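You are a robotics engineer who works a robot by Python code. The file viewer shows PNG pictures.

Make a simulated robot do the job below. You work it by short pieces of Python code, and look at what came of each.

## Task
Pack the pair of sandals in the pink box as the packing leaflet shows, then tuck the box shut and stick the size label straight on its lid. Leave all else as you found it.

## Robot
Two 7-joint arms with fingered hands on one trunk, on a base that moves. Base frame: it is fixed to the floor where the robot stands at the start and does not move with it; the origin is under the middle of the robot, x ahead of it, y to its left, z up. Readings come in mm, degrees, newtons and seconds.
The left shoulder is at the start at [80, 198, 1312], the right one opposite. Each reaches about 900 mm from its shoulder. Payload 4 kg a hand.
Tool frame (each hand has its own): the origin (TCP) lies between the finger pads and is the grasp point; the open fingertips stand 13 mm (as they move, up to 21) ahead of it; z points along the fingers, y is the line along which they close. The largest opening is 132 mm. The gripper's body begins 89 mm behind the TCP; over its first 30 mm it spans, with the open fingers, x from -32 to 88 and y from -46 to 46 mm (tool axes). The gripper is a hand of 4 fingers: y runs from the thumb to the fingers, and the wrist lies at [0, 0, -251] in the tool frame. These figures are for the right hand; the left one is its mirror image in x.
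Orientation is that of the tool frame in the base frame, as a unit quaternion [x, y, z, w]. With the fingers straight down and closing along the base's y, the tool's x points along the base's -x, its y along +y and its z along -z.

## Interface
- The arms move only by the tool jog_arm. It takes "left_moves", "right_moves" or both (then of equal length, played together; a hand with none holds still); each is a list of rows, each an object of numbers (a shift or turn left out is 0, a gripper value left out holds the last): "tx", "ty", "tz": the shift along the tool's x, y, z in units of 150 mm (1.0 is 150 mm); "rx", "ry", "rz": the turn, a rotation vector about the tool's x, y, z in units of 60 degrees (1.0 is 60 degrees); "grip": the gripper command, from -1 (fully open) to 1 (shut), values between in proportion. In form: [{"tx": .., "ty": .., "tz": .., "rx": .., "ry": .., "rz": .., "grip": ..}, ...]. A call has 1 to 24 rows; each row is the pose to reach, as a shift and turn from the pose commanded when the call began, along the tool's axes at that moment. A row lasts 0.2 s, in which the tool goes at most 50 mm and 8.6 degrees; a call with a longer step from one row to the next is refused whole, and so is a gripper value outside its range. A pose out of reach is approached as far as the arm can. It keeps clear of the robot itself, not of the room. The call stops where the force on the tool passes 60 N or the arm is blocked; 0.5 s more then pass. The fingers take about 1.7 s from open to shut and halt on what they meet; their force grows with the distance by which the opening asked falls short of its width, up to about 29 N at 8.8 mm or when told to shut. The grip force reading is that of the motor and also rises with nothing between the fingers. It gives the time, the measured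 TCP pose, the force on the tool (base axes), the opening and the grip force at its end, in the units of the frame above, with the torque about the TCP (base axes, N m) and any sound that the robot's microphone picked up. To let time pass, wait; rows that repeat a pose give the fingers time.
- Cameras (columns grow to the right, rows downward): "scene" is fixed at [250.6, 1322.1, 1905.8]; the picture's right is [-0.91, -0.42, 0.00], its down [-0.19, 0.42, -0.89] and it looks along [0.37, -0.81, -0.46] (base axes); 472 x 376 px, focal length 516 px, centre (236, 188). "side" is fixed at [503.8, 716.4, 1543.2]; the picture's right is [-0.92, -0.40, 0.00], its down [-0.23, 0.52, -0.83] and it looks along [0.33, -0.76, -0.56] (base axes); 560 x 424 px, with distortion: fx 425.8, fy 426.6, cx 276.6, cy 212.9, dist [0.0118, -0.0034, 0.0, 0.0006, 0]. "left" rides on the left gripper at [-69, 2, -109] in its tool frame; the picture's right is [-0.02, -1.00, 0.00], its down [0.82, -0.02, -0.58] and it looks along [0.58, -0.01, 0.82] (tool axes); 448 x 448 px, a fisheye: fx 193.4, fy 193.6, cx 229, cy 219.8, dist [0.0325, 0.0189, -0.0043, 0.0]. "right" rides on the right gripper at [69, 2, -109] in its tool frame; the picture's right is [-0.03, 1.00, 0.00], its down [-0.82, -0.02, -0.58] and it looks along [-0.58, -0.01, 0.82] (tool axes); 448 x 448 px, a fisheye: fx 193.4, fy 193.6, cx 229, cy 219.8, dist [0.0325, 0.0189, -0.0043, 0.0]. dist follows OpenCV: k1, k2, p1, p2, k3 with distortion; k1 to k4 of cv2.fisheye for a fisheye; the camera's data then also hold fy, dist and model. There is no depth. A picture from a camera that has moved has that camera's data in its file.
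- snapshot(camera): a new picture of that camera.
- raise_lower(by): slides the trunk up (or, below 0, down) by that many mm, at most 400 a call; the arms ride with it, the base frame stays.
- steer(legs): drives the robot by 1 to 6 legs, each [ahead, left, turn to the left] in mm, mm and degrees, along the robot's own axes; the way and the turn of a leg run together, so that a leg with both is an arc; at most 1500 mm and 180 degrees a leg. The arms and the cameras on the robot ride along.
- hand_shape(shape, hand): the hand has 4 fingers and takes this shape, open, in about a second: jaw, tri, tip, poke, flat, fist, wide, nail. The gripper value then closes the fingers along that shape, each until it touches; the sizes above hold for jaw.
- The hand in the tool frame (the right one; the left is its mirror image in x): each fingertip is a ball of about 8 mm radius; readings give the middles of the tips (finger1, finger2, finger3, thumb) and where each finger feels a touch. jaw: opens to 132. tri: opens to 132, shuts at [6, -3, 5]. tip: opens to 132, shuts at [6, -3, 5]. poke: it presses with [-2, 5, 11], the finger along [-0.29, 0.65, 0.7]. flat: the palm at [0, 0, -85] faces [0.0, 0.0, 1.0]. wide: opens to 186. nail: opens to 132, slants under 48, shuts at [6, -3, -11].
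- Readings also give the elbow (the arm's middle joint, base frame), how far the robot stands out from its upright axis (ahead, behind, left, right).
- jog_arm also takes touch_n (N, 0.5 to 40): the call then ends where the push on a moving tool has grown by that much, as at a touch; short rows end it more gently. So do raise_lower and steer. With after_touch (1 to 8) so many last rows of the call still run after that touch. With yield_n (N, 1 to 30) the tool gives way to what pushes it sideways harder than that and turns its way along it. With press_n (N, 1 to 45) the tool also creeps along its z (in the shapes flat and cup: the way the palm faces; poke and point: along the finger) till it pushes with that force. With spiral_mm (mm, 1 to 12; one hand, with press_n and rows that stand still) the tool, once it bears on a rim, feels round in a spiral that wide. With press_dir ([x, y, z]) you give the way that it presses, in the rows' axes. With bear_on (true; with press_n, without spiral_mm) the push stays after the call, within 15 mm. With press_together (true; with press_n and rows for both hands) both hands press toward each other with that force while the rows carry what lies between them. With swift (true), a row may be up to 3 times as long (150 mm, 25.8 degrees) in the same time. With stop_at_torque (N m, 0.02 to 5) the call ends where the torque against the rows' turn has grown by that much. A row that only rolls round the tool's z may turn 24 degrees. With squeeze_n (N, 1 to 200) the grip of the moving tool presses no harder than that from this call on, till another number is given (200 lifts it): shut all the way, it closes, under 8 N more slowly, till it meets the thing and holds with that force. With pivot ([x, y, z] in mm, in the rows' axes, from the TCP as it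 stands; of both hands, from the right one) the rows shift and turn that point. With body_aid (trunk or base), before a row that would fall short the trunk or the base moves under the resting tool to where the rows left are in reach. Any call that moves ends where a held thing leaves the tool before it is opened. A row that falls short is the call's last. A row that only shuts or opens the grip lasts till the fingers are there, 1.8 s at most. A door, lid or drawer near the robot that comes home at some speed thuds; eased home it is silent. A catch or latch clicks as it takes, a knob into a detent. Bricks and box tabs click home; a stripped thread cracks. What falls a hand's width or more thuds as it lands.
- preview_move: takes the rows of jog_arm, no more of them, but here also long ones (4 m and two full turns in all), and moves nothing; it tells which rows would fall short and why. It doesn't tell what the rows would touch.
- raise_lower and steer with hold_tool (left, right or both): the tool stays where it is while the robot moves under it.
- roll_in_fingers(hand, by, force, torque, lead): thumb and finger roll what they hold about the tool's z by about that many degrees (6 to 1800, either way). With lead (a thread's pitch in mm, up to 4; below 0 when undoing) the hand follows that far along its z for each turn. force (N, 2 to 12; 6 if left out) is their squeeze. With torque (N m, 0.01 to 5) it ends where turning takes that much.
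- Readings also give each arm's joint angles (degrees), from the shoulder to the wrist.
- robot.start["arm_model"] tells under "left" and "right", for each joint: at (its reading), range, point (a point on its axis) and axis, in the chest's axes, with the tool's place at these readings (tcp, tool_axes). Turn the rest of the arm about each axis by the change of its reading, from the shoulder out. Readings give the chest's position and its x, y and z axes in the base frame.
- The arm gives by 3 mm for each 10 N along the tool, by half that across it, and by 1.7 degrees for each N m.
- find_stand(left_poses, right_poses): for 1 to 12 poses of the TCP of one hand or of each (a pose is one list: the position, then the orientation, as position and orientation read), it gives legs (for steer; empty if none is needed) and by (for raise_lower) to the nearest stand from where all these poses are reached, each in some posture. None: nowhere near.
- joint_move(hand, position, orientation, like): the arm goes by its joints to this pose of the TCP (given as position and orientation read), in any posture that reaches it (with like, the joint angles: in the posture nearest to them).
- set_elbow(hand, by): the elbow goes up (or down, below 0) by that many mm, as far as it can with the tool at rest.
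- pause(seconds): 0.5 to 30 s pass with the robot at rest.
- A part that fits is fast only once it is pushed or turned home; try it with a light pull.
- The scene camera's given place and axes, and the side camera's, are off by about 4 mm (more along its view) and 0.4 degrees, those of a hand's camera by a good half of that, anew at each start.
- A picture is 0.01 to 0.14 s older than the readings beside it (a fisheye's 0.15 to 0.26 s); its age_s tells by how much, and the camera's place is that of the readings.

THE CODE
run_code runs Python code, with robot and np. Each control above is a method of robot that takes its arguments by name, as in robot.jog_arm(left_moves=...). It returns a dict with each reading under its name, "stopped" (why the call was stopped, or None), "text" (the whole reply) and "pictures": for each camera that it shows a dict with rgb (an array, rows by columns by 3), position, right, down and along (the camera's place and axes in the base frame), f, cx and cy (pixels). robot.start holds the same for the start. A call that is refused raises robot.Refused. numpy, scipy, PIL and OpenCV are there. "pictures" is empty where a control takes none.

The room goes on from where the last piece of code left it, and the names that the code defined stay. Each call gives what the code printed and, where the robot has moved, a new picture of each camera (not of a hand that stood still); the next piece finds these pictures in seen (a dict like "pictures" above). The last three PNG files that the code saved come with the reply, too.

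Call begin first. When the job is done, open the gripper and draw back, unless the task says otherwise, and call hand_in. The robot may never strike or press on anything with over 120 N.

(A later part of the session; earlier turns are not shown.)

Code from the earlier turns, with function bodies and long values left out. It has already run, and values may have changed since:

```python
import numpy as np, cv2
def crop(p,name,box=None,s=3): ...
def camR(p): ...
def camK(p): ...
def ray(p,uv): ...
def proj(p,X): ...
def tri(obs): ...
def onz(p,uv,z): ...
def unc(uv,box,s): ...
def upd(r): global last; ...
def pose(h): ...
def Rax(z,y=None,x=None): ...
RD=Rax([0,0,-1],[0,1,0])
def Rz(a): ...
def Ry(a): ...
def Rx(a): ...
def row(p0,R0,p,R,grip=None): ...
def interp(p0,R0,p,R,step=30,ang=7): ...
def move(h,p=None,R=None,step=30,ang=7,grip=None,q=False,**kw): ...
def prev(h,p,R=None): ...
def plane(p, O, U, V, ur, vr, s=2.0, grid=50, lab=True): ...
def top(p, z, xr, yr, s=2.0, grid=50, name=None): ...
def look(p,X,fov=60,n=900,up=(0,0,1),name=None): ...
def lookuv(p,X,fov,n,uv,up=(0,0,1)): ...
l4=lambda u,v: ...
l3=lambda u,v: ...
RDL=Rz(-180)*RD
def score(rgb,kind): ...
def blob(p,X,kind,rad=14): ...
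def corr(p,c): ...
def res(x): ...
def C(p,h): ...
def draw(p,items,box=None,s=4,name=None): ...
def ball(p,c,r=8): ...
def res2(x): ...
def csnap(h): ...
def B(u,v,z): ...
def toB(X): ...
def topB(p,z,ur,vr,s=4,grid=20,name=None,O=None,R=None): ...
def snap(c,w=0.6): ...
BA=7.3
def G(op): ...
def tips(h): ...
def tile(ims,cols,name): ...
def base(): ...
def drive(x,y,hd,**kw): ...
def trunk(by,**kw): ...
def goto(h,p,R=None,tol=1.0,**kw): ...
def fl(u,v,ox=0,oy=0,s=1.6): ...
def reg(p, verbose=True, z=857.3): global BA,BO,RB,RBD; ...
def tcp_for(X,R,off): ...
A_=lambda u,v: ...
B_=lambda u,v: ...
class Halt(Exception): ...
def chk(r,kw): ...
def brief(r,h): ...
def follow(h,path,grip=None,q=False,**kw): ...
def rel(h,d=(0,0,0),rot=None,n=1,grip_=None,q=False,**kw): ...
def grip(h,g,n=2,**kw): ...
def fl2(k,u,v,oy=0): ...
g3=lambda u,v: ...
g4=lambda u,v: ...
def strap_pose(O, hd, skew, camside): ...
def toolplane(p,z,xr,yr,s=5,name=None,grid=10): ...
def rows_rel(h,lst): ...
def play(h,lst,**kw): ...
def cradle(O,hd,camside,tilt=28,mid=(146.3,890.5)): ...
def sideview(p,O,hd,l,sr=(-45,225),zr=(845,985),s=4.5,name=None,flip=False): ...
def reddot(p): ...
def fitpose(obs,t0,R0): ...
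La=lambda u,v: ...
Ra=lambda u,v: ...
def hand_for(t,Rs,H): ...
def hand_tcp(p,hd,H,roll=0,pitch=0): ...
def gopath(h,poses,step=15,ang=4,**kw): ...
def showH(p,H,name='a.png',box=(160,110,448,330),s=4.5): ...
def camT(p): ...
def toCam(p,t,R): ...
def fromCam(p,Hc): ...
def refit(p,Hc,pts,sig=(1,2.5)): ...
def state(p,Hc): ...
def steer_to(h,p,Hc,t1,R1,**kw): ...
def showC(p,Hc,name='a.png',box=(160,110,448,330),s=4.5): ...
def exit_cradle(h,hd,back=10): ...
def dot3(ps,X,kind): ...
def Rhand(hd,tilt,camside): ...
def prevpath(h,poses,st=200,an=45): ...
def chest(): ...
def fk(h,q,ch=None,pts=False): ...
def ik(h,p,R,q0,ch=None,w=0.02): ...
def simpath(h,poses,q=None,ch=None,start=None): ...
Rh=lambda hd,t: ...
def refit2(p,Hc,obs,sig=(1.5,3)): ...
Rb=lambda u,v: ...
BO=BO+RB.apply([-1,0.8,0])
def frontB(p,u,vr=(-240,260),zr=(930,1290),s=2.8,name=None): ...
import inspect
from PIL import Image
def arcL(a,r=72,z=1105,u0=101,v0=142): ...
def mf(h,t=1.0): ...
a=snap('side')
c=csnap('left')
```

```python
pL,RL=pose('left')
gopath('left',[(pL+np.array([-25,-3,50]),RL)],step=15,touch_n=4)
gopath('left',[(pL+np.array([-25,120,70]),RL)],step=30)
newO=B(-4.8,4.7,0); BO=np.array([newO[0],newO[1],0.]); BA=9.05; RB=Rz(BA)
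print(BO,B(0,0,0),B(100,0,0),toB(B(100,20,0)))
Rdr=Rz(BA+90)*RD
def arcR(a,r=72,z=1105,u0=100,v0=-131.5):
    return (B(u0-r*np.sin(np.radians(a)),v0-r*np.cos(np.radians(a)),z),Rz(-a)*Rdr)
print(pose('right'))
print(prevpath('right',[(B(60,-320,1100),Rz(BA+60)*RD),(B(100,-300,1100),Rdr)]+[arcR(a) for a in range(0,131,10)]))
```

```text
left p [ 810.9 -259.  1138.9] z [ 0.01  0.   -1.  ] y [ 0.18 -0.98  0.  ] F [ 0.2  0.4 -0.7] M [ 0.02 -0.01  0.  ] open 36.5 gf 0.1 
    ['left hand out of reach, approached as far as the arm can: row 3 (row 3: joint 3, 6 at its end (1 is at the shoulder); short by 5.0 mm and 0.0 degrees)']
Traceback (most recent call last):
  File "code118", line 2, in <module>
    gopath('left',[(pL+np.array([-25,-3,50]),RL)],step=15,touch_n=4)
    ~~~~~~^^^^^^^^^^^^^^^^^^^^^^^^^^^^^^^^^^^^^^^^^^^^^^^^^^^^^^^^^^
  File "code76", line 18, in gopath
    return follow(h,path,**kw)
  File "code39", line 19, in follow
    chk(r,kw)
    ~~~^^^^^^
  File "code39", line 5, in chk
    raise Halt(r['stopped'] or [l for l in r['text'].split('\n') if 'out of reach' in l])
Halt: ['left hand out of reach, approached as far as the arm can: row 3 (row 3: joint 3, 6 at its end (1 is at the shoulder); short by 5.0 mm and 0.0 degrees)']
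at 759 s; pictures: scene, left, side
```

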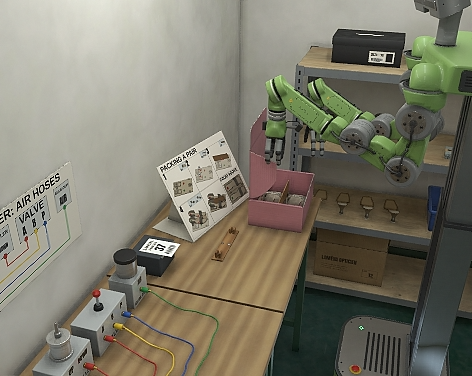

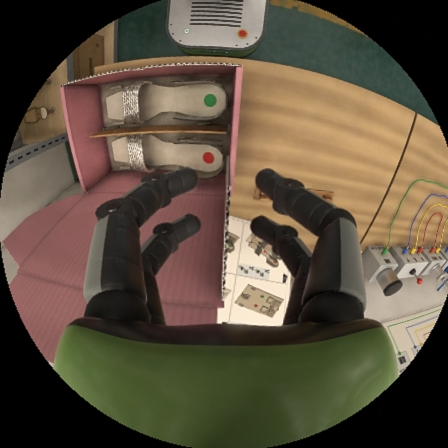

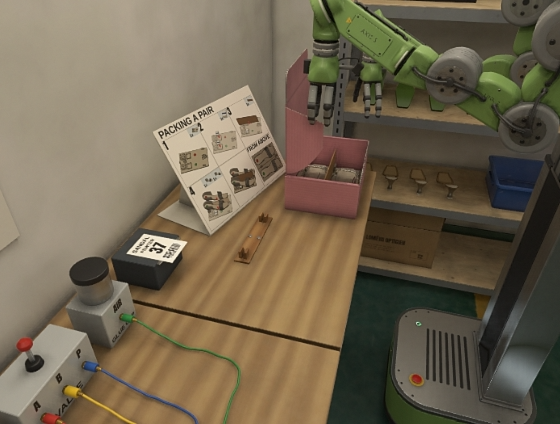

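```python
newO=B(-4.8,4.7,0); BO=np.array([newO[0],newO[1],0.]); BA=9.05; RB=Rz(BA)
print(BO,B(0,0,0),B(100,0,0),toB(B(100,20,0)))
pL,RL=pose('left'); print(toB(pL))
RL2=Rz(BA)*Ry(-12)*RDL
path=[(B(-20,128,1125),Rz(BA)*Ry(-6)*RDL),(B(-50,128,1120),RL2),(B(-50,280,1120),RL2)]
print(prevpath('left',path))
```

```text
[ 814.58 -391.73    0.  ] [ 814.58 -391.73    0.  ] [ 913.34 -376.      0.  ] [100.  20.   0.]
[  17.24  131.66 1138.9 ]
[1, 2, 3] left hand would fall short: row 1, 2, 3 (row 1: joint 3, 6 at its end (1 is at the shoulder); short by 38.0 mm and 5.0 degrees; the last pose is in reach with the trunk moved by 50.0 mm; with body_aid the robot looks for a place from which the rows are in reach)
None
at 759 s; pictures: scene, side
```

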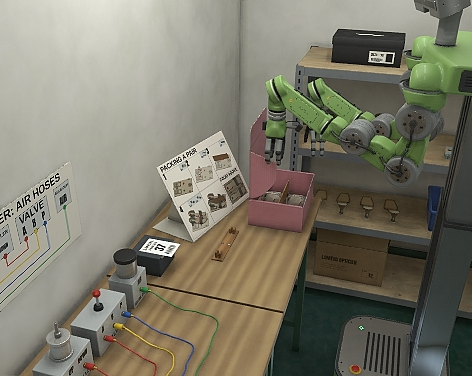

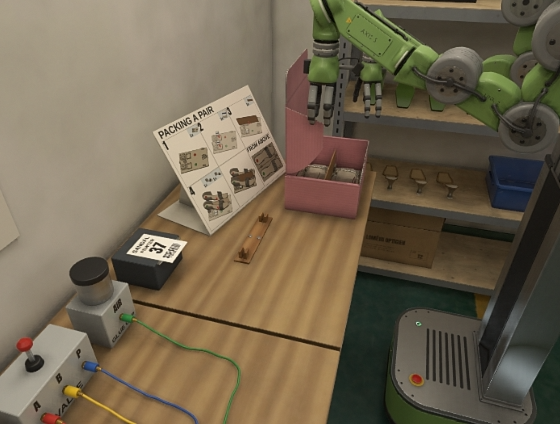

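```python
r=robot.pause(seconds=0.5); print(r['left_joint angles'], r['right_joint angles'], chest())
for j in robot.start['arm_model']['left'].get('joints',robot.start['arm_model']['left']): 
    print(j if not isinstance(j,dict) else j['range'],end=' ')
print()
for path in [[(B(-10,131,1115),RL),(B(-45,131,1100),RL),(B(-45,280,1100),RL)],
             [(B(-10,131,1115),RL),(B(-45,131,1070),RL),(B(-45,280,1070),RL)],
             [(B(0,131,1125),Ry(-10)*RL),(B(-45,131,1100),Ry(-20)*RL),(B(-45,280,1100),Ry(-20)*RL)],
             [(B(17,131,1145),Rx(8)*RL),(B(17,200,1145),Rx(8)*RL),(B(17,280,1130),RL)],
             [(B(17,131,1145),Rx(-8)*RL),(B(17,200,1145),Rx(-8)*RL),(B(17,280,1130),RL)]]:
    prevpath('left',path)
```

```text
[-12.5, 5.0, 96.8, 16.1, 71.8, -161.4, -2.0] [18.7, -20.6, 82.9, 53.1, 114.2, 154.5, -17.7] (array([ 297.5, -422. , 1377.9]), array([[ 0.99, -0.12,  0.  ],
       [ 0.12,  0.99, -0.  ],
       [-0.  ,  0.  ,  1.  ]]))
at range point axis slides tcp tool_axes 
[1, 2, 3] left hand would fall short: row 1, 2, 3 (row 1: joint 3, 6 at its end (1 is at the shoulder); short by 32.0 mm and 0.0 degrees; the last pose is in reach with the trunk moved by 50.0 mm; with body_aid the robot looks for a place from which the rows are in reach)
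[1, 2, 3] left hand would fall short: row 1, 2, 3 (row 1: joint 3, 6 at its end (1 is at the shoulder); short by 32.0 mm and 0.0 degrees; the last pose is in reach with the trunk moved by 50.0 mm; with body_aid the robot looks for a place from which the rows are in reach)
[1, 2, 3] every row is in reach
[1, 2, 3] left hand would fall short: row 2, 3 (row 2: joint 3, 6 at its end (1 is at the shoulder); short by 70.0 mm and 0.0 degrees; the last pose is in reach with the trunk moved by 50.0 mm; with body_aid the robot looks for a place from which the rows are in reach)
[1, 2, 3] left hand would fall short: row 2, 3 (row 2: joint 3, 6 at its end (1 is at the shoulder); short by 69.0 mm and 0.0 degrees; the last pose is in reach with the trunk moved by 50.0 mm; with body_aid the robot looks for a place from which the rows are in reach)
at 759 s; pictures: scene, side
```

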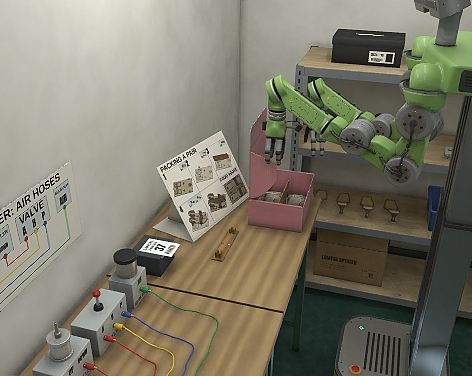

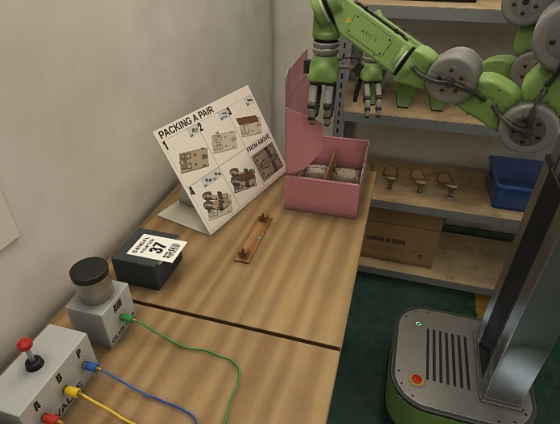

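```python
trunk(45)
print(chest()[0], toB(pose('left')[0]))
pL,RL=pose('left')
path=[(pL+np.array([-10,20,0]),Ry(-10)*RL),(B(0,300,1150),Ry(-20)*RL)]
prevpath('left',path)
```

```text
trunk [297.1, -421.3, 1421.3] None
[ 297.1 -421.3 1421.3] [  16.81  130.81 1183.9 ]
[1, 2] every row is in reach
at 761 s; pictures: scene, right, left, side
```

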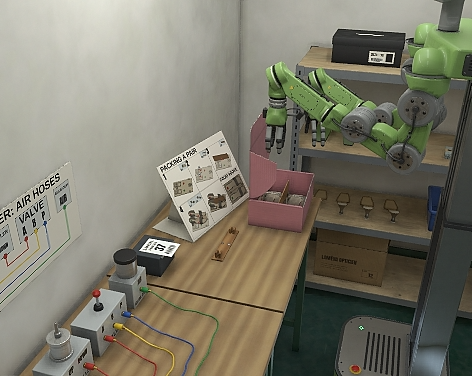

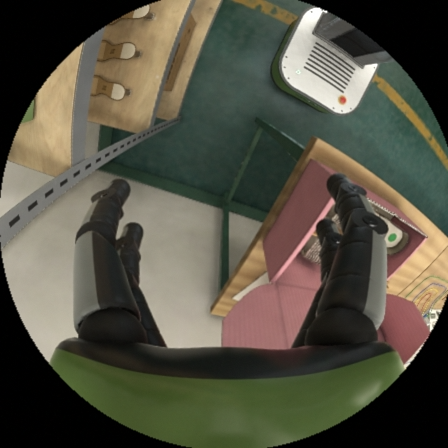

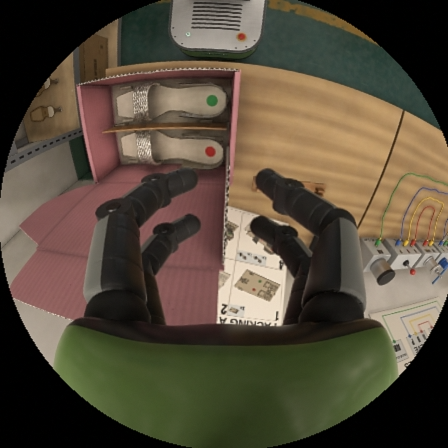

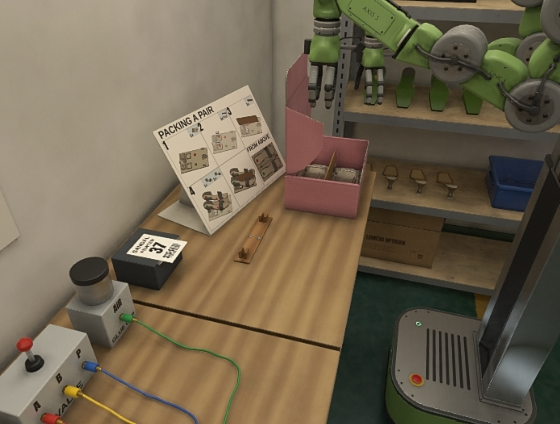

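```python
gopath('left',[(pL+np.array([-12,25,0]),Ry(-10)*RL),(B(0,220,1175),Ry(-16)*RL),(B(0,330,1130),Ry(-20)*RL)],step=25,touch_n=None) if False else gopath('left',[(pL+np.array([-12,25,0]),Ry(-10)*RL),(B(0,220,1175),Ry(-16)*RL),(B(0,330,1130),Ry(-20)*RL)],step=25)
Rdr=Rz(BA+90)*RD
def arcR(a,r=72,z=1105,u0=100,v0=-131.5):
    return (B(u0-r*np.sin(np.radians(a)),v0-r*np.cos(np.radians(a)),z),Rz(-a)*Rdr)
print(toB(pose('right')[0]),chest()[0])
prevpath('right',[(B(40,-320,1100),Rz(BA+60)*RD),(B(100,-300,1100),Rdr)]+[arcR(a) for a in range(0,131,10)])
```

```text
left p [ 763.6  -66.5 1129.5] z [ 0.34 -0.   -0.94] y [ 0.17 -0.98  0.07] F [-0.7  0.2  0.4] M [0.04 0.01 0.04] open 36.5 gf 0.0 
[ -73.6 -289.9 1064.6] [ 297.  -418.9 1417.2]
[1, 2, 3, 4, 5, 6, 7, 8, 9, 10, 11, 12, 13, 14, 15, 16] every row is in reach
at 764 s; pictures: scene, left, side
```

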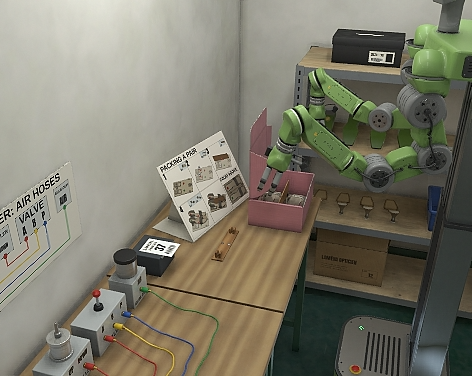

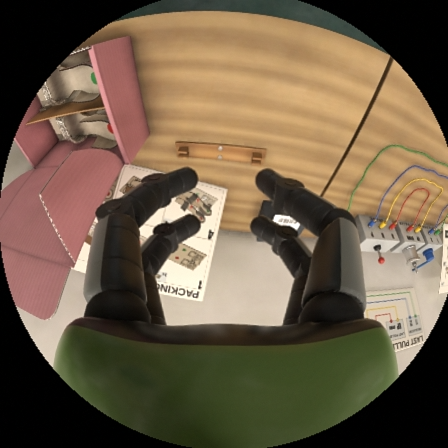

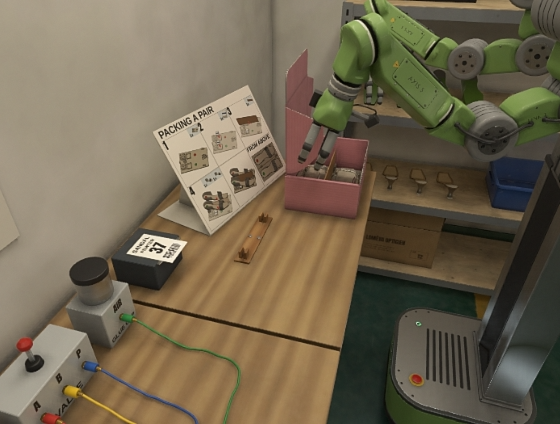

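```python
grip('right',G(36),n=3,squeeze_n=10)
gopath('right',[(B(20,-320,1100),Rz(BA+60)*RD),(B(100,-290,1100),Rdr)],step=25,ang=7)
print(toB(pose('right')[0]))
c=csnap('right')
Image.fromarray(c['rgb']).resize((896,896)).save('c.png')
topB(c,1125,(50,150),(-260,-60),s=5,grid=10,name='a.png')
```

```text
right p [ 787.4 -689.8 1064.7] z [-0. -0. -1.] y [-0.5   0.87 -0.  ] F [-0.4  0.7 -0.5] M [0.01 0.   0.05] open 35.3 gf 0.0 
right p [ 960.2 -662.2 1101.3] z [ 0. -0. -1.] y [-0.99 -0.16 -0.  ] F [ 0.7  0.7 -0.8] M [ 0.   -0.03 -0.01] open 35.5 gf 0.0 
[ 101.26 -290.01 1101.3 ]
at 770 s; pictures: scene, right, side, c.png, a.png
```

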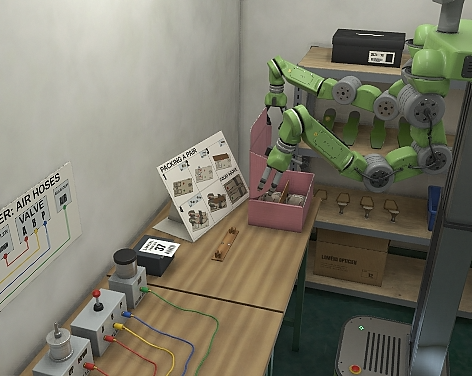

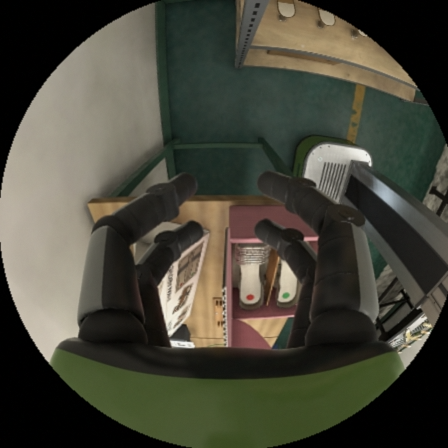

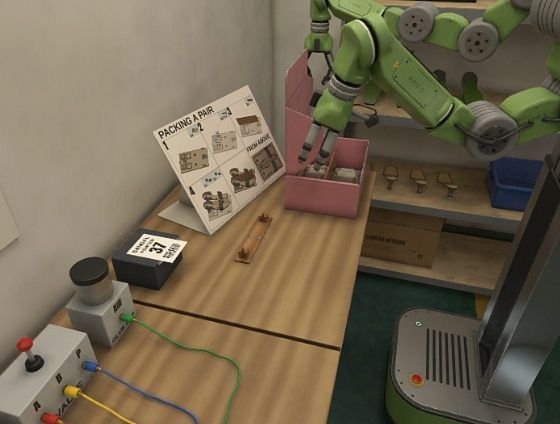

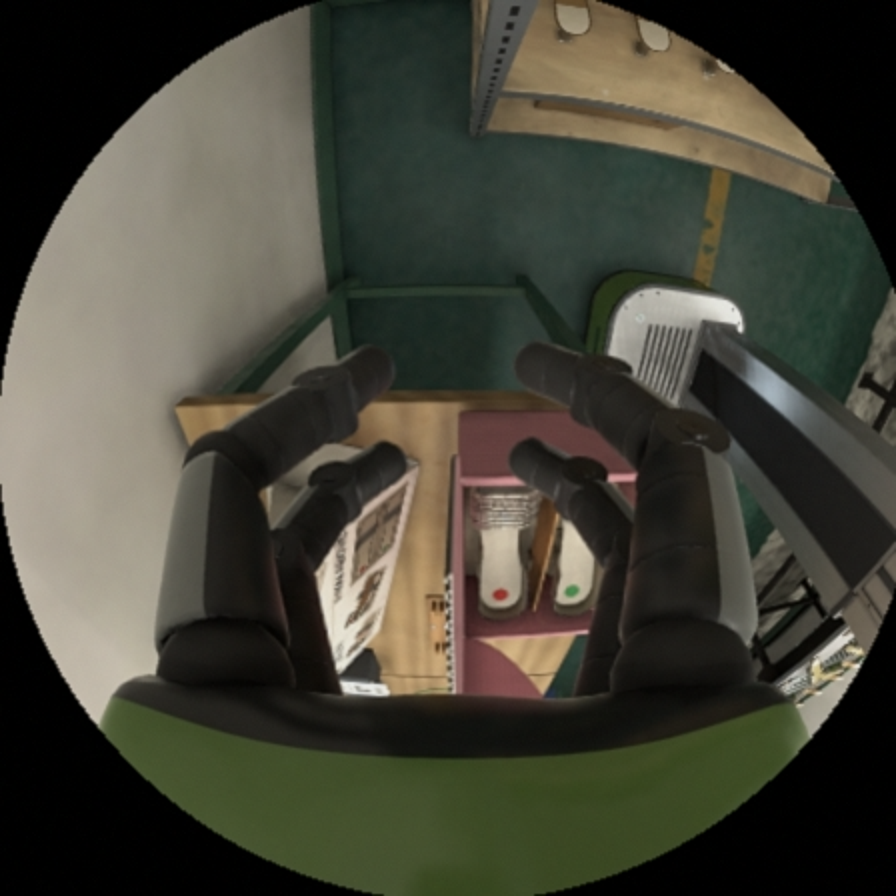

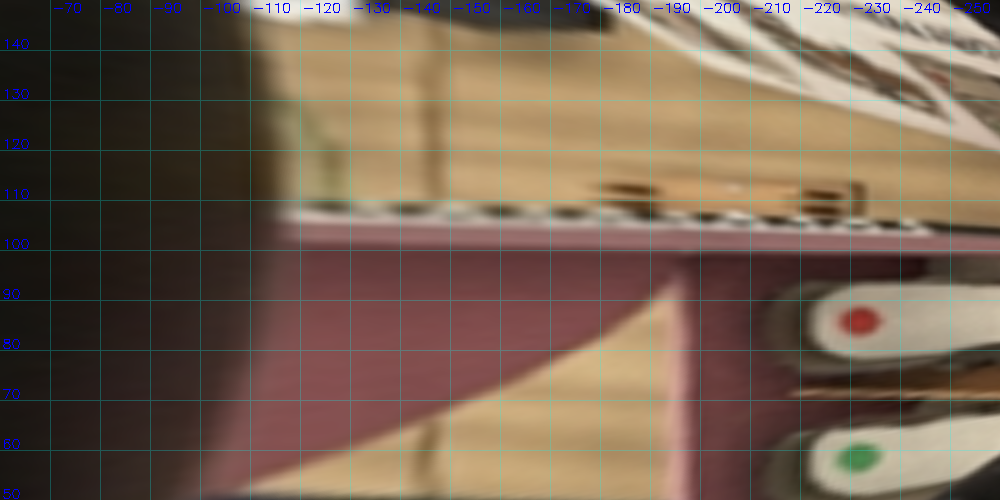

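```python
gopath('right',[(B(104,-260,1105),Rdr),arcR(0,u0=104)],step=10,touch_n=3)
c=csnap('right')
Image.fromarray(c['rgb']).resize((896,896)).save('b.png')
grip('right',G(14),n=3)
for a0,a1 in [(0,15),(15,30),(30,45)]:
    gopath('right',[arcR(a,u0=103) for a in np.arange(a0+3,a1+.1,3)],step=10,touch_n=4)
    mf('right')
c=csnap('right'); a=snap('side')
Image.fromarray(c['rgb']).resize((896,896)).save('c.png')
topB(c,965,(-150,150),(-180,200),s=3,grid=20,name='a.png')
```

```text
right p [ 948.6 -577.5 1105.7] z [-0.  0. -1.] y [-0.99 -0.16  0.  ] F [ 0.6 -0.1  0. ] M [-0.01  0.03  0.  ] open 35.5 gf 0.1 
right p [ 949.  -576.8 1105.8] z [-0.    0.01 -1.  ] y [-0.99 -0.16  0.  ] F [-0.4 -1.1 -0.5] M [-0.02  0.01 -0.01] open 14.1 gf 0.1 
right p [ 930.3 -578.1 1103.4] z [ 0. -0. -1.] y [-0.99  0.11 -0.  ] F [0.9 0.4 0.5] M [-0.03 -0.02  0.02] open 13.5 gf 0.1 
    touch [None, None, None, [18.7, -8.4, 5.8]]
  mean [0.89, -0.4, -0.08] M [-0.04, -0.01, 0.02] op 15.3 touch [None, None, None, [20.2, -8.2, 5.5]]
right p [ 911.3 -571.7 1105.9] z [ 0.  0. -1.] y [-0.94  0.35 -0.  ] F [ 0.9 -0.1 -0.3] M [-0.02  0.01  0.04] open 13.6 gf 0.0 
    touch [None, None, None, [19.7, -8.8, 6.7]]
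  mean [1.03, -0.13, -0.25] M [0.03, 0.03, 0.04] op 14.7 touch [None, None, None, [21.8, -8.4, 5.5]]
right p [ 894.7 -564.7 1106.1] z [ 0.  0. -1.] y [-0.81  0.59  0.  ] F [ 0.  -0.5  2.4] M [0.   0.01 0.06] open 14.8 gf 0.0 
    touch [None, [-20.9, 9.8, 5.4], None, [21.4, -10.6, 5.7]]
  mean [0.61, -1.05, 0.68] M [-0.07, 0.01, 0.15] op 14.1 touch [None, [-20.9, 10.2, 4.5], None, [19.8, -9.2, 5.8]]
at 785 s; pictures: scene, right, side, b.png, c.png, a.png
```

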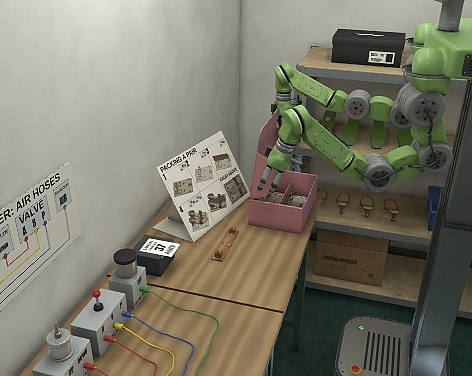

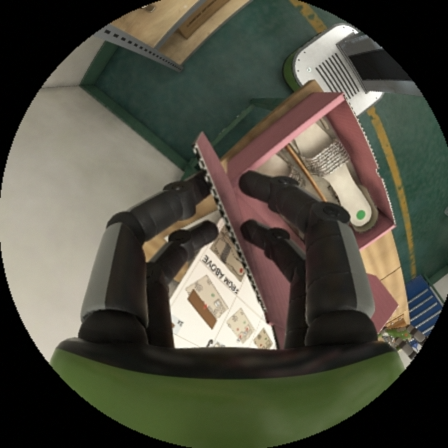

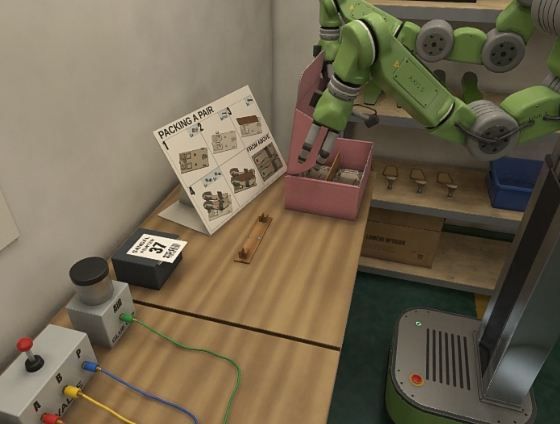

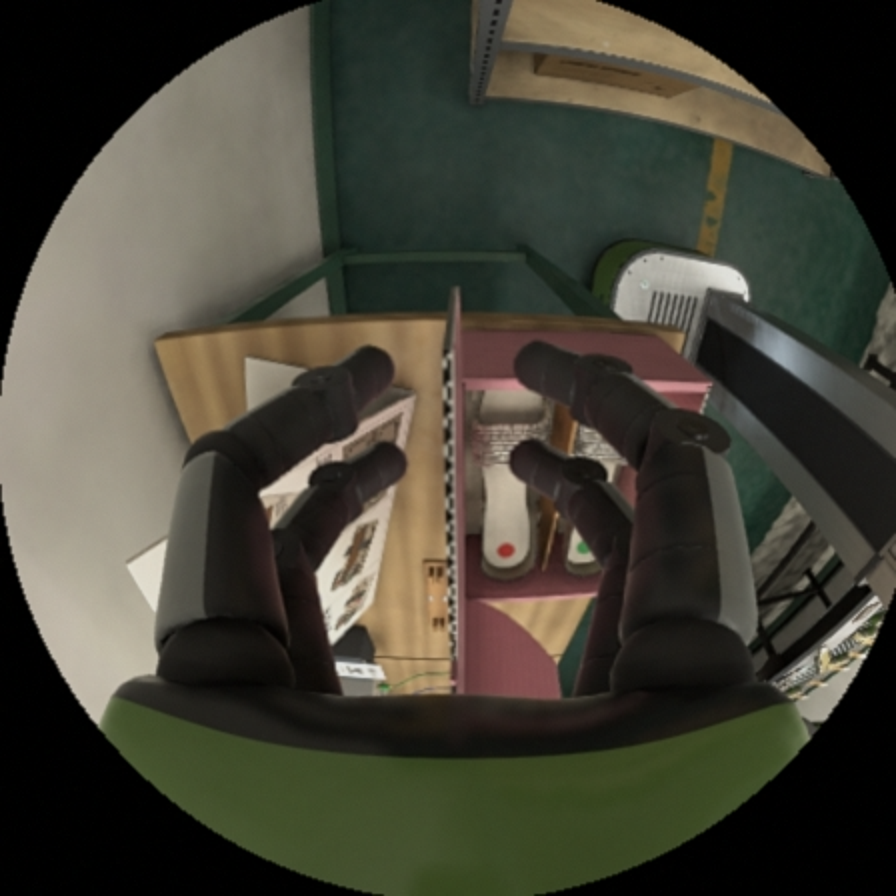

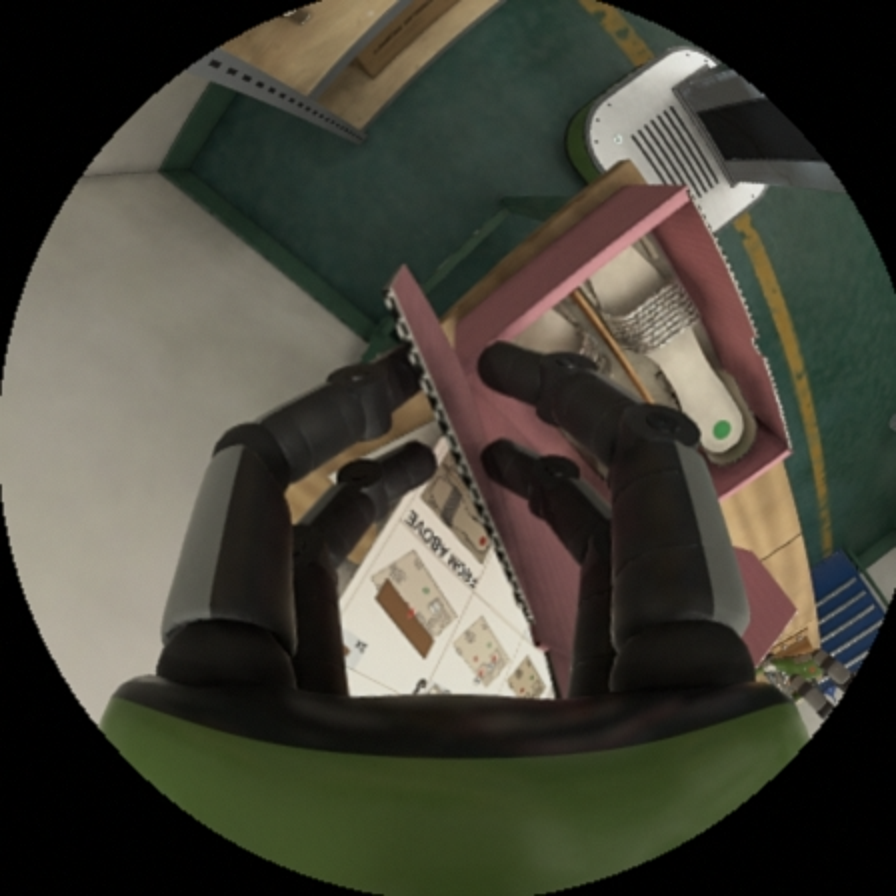

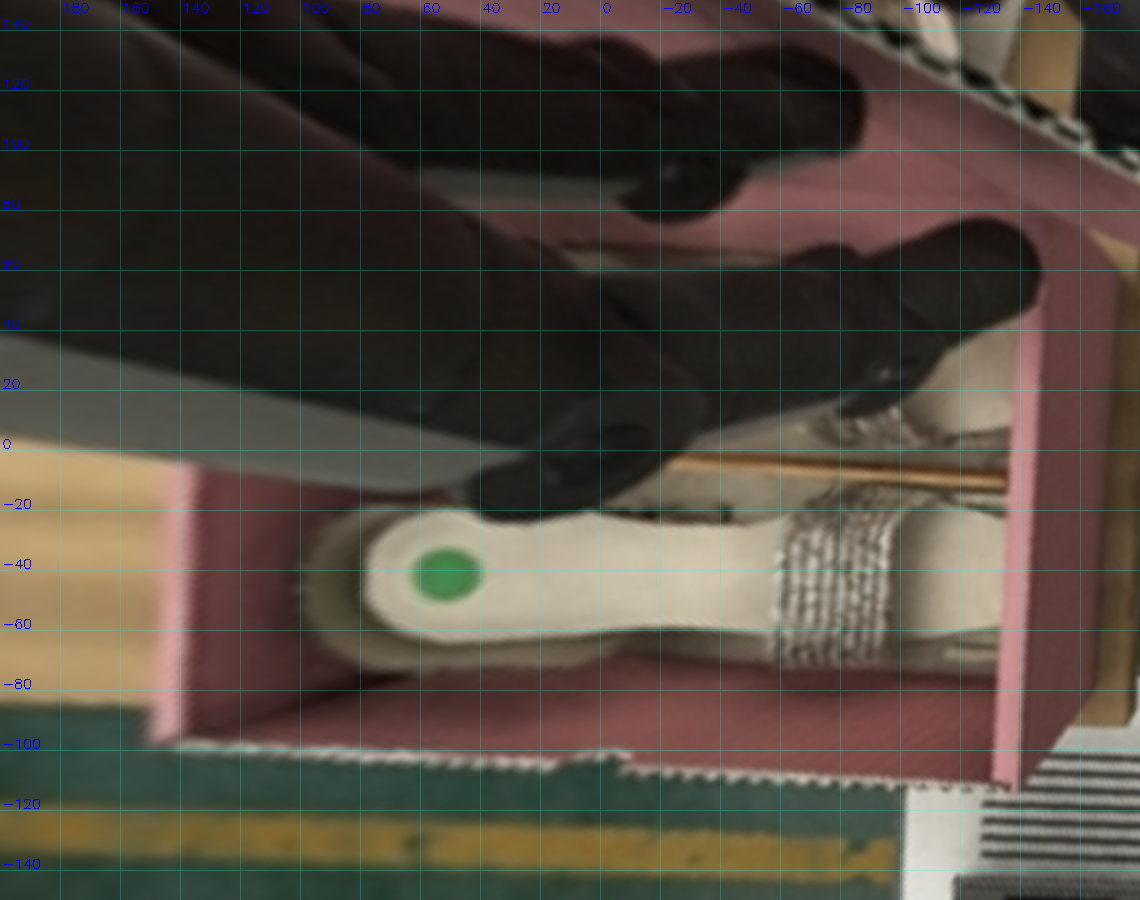

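```python
grip('right',G(10),n=3)
mf('right')
for a0,a1 in [(45,60),(60,75)]:
    gopath('right',[arcR(a,u0=100,v0=-134) for a in np.arange(a0+3,a1+.1,3)],step=10,touch_n=4)
    mf('right')
c=csnap('right'); a=snap('side')
Image.fromarray(c['rgb']).resize((896,896)).save('c.png')
topB(c,965,(-150,150),(-180,200),s=3,grid=20,name='a.png')
crop(a,'b.png',(240,40,420,230),5)
```

```text
right p [ 894.4 -563.4 1104.5] z [-0.    0.01 -1.  ] y [-0.81  0.59  0.01] F [0.6 1.1 0.5] M [0.   0.03 0.16] open 10.5 gf 2.6 
    touch [[16.7, -1.7, 2.4], [-19.9, 6.8, 4.3], None, [20.2, -6.0, 4.9]]
  mean [0.34, 0.24, 1.25] M [0.03, -0.01, 0.17] op 10.9 touch [None, [-20.0, 6.7, 5.4], None, [20.6, -6.5, 5.7]]
right p [ 878.6 -554.9 1106. ] z [-0.   -0.01 -1.  ] y [-0.63  0.78 -0.  ] F [ 0.2 -2.   0.4] M [0.   0.01 0.12] open 9.2 gf 1.5 
    touch [None, [-19.6, 3.2, 3.4], None, [19.8, -6.3, 4.9]]
  mean [0.65, -1.89, 0.42] M [-0.02, -0.01, 0.07] op 8.2 touch [None, [-20.1, 5.3, 4.7], None, [20.3, -7.0, 5.6]]
right p [ 873.3 -545.4 1104.9] z [ 0. -0. -1.] y [-0.53  0.85 -0.  ] F [ 0.1 -0.6  1. ] M [ 0.01 -0.06  0.04] open 10.6 gf 0.0 STOP: stopped in row 4 (right hand): the held thing left the tool; the commanded pose is now the measured one
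    touch [None, [-19.7, 7.0, 5.1], None, [20.2, -7.4, 6.5]]
Traceback (most recent call last):
  File "code125", line 4, in <module>
    gopath('right',[arcR(a,u0=100,v0=-134) for a in np.arange(a0+3,a1+.1,3)],step=10,touch_n=4)
    ~~~~~~^^^^^^^^^^^^^^^^^^^^^^^^^^^^^^^^^^^^^^^^^^^^^^^^^^^^^^^^^^^^^^^^^^^^^^^^^^^^^^^^^^^^^
  File "code76", line 18, in gopath
    return follow(h,path,**kw)
  File "code39", line 19, in follow
    chk(r,kw)
    ~~~^^^^^^
  File "code39", line 5, in chk
    raise Halt(r['stopped'] or [l for l in r['text'].split('\n') if 'out of reach' in l])
Halt: stopped in row 4 (right hand): the held thing left the tool; the commanded pose is now the measured one
at 792 s; pictures: scene, right, side
```

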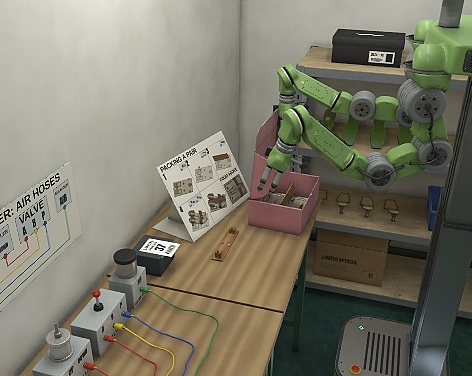

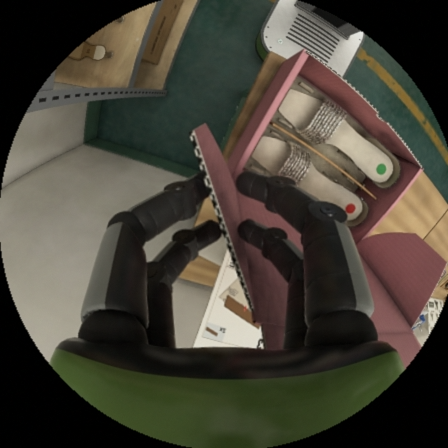

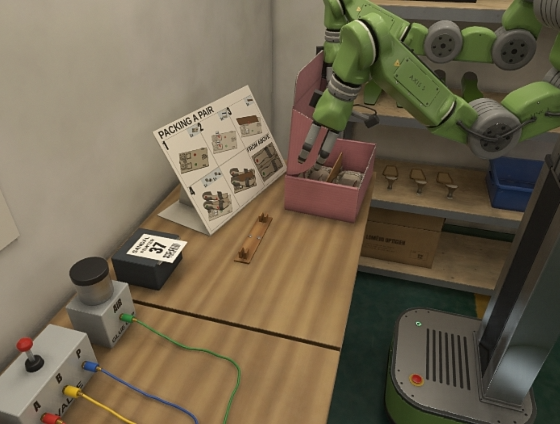

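```python
c=csnap('right'); a=snap('side'); l=csnap('left')
print(toB(pose('right')[0]))
Image.fromarray(c['rgb']).resize((896,896)).save('c.png')
topB(c,965,(-170,150),(-200,180),s=3,grid=20,name='a.png')
crop(l,'b.png',(0,0,230,340),3)
```

```text
[  33.69 -161.18 1104.7 ]
at 793 s; pictures: scene, side, c.png, a.png, b.png
```

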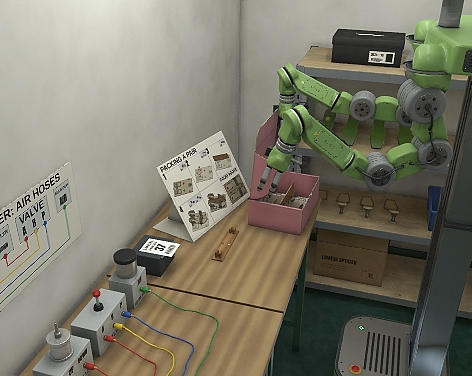

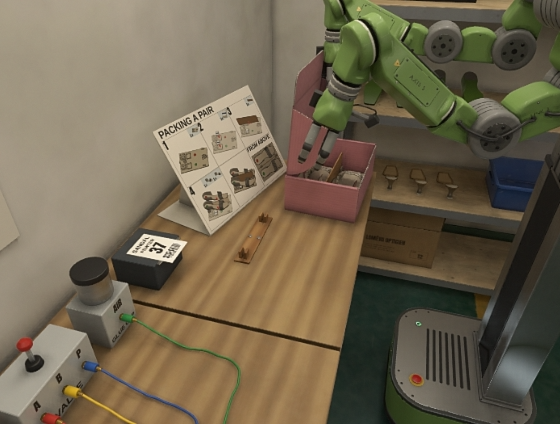

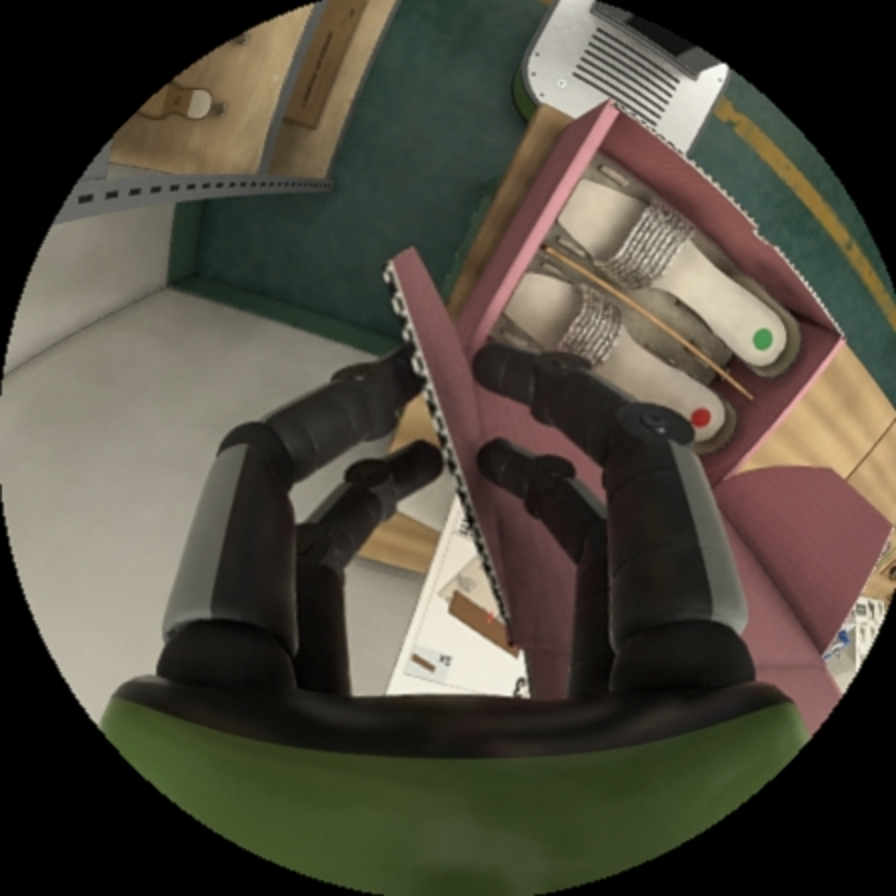

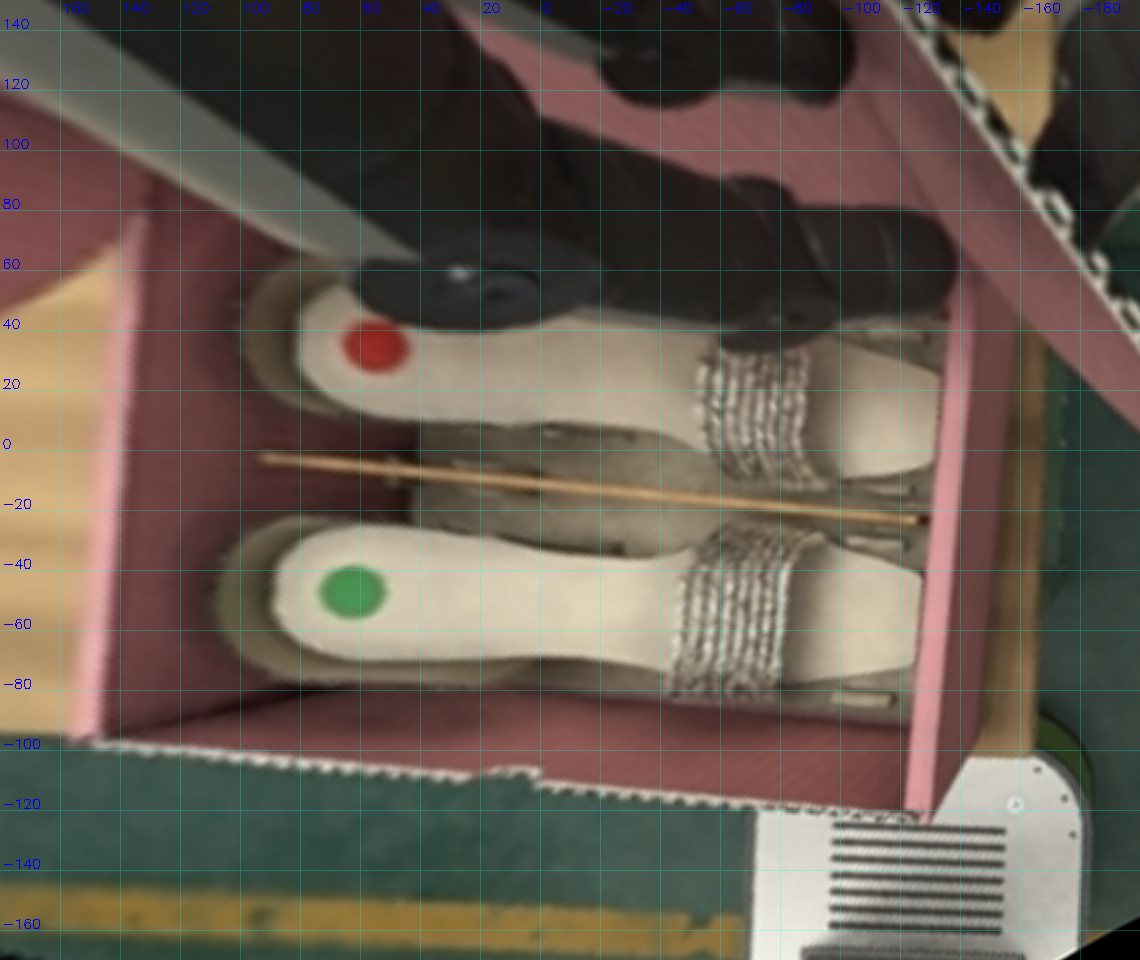

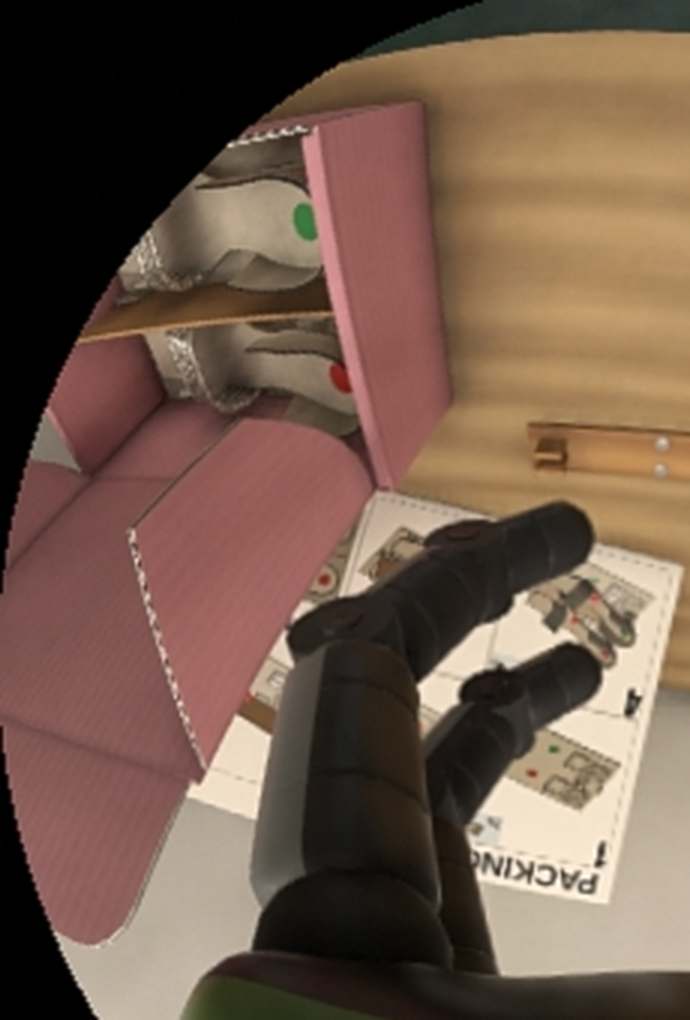

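```python
def setB(u,v,da):
    global BO,BA,RB
    o=B(u,v,0); BO=np.array([o[0],o[1],0.]); BA=BA+da; RB=Rz(BA); print('box',BO,BA)
setB(-11.6,3.2,-5.3)
def rayp(p,px,py):
    r=ray(p,px,py) if 'px' not in '' else None
    return r
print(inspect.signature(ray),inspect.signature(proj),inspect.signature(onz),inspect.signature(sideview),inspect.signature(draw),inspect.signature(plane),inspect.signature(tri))
print(toB(pose('right')[0]))
```

```text
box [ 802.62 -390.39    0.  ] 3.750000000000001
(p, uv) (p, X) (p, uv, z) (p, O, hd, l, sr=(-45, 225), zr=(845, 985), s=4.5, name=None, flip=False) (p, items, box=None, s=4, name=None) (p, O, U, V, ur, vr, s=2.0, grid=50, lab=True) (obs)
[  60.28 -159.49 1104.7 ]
at 793 s; pictures: none, as the robot has not moved
```

```python
import cv2
def boxmodel(phi,aL,aR,t):
    # phi: lid lean forward from vertical; aL,aR wing folds; t tuck fold
    ph=np.radians(phi); S=np.array([-np.sin(ph),0,np.cos(ph)]); N=np.array([-np.cos(ph),0,-np.sin(ph)]); V=np.array([0,1.,0])
    H=np.array([99.,0,962.])
    L=[]
    L.append([H+V*131.5,H+V*131.5+S*197,H-V*131.5+S*197,H-V*131.5,H+V*131.5])
    out=[(0,2),(38,13),(68,38),(98,84),(98,155),(0,188)]
    for sg,a in [(1,aL),(-1,aR)]:
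        D=sg*V*np.cos(np.radians(a))+N*np.sin(np.radians(a))
        L.append([H+sg*V*131.5+D*d+S*s for d,s in out])
    T=S*np.cos(np.radians(t))+N*np.sin(np.radians(t))
    L.append([H+S*197+V*v+T*d for v,d in [(128,0),(122,60),(105,79),(-105,79),(-122,60),(-128,0)]])
    L.append([np.array(x,float) for x in [(99,139,965),(-98.5,139,965),(-98.5,-139,965),(99,-139,965)]])
    L.append([np.array(x,float) for x in [(100,143,851),(-100,143,851),(-100,-143,851)]])
    return [[B(*q) for q in l] for l in L]
def ov(p,ang,box=None,s=3,name=None):
    im=p['rgb']; 
    if box is None: box=(0,0,im.shape[1],im.shape[0])
    im=cv2.resize(im[box[1]:box[3],box[0]:box[2]],None,fx=s,fy=s,interpolation=cv2.INTER_CUBIC).copy()
    for l in boxmodel(*ang):
        pts=[]
        for a_,b_ in zip(l[:-1],l[1:]):
            for k in np.linspace(0,1,12):
                q=np.array(proj(p,a_+(b_-a_)*k)).ravel()[:2]
                pts.append(((q-np.array(box[:2])+0.5)*s-0.5))
        cv2.polylines(im,[np.round(np.array(pts)).astype(np.int32)],False,(0,255,255),1,cv2.LINE_AA)
    if name: Image.fromarray(im).save(name)
    return im
ov(c,(9,90,40,0),s=2,name='c.png'); ov(l,(9,90,40,0),box=(0,0,230,340),name='b.png'); ov(a,(9,90,40,0),box=(260,30,400,230),s=5,name='a.png');
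```

```text
at 793 s; pictures: c.png, b.png, a.png
```

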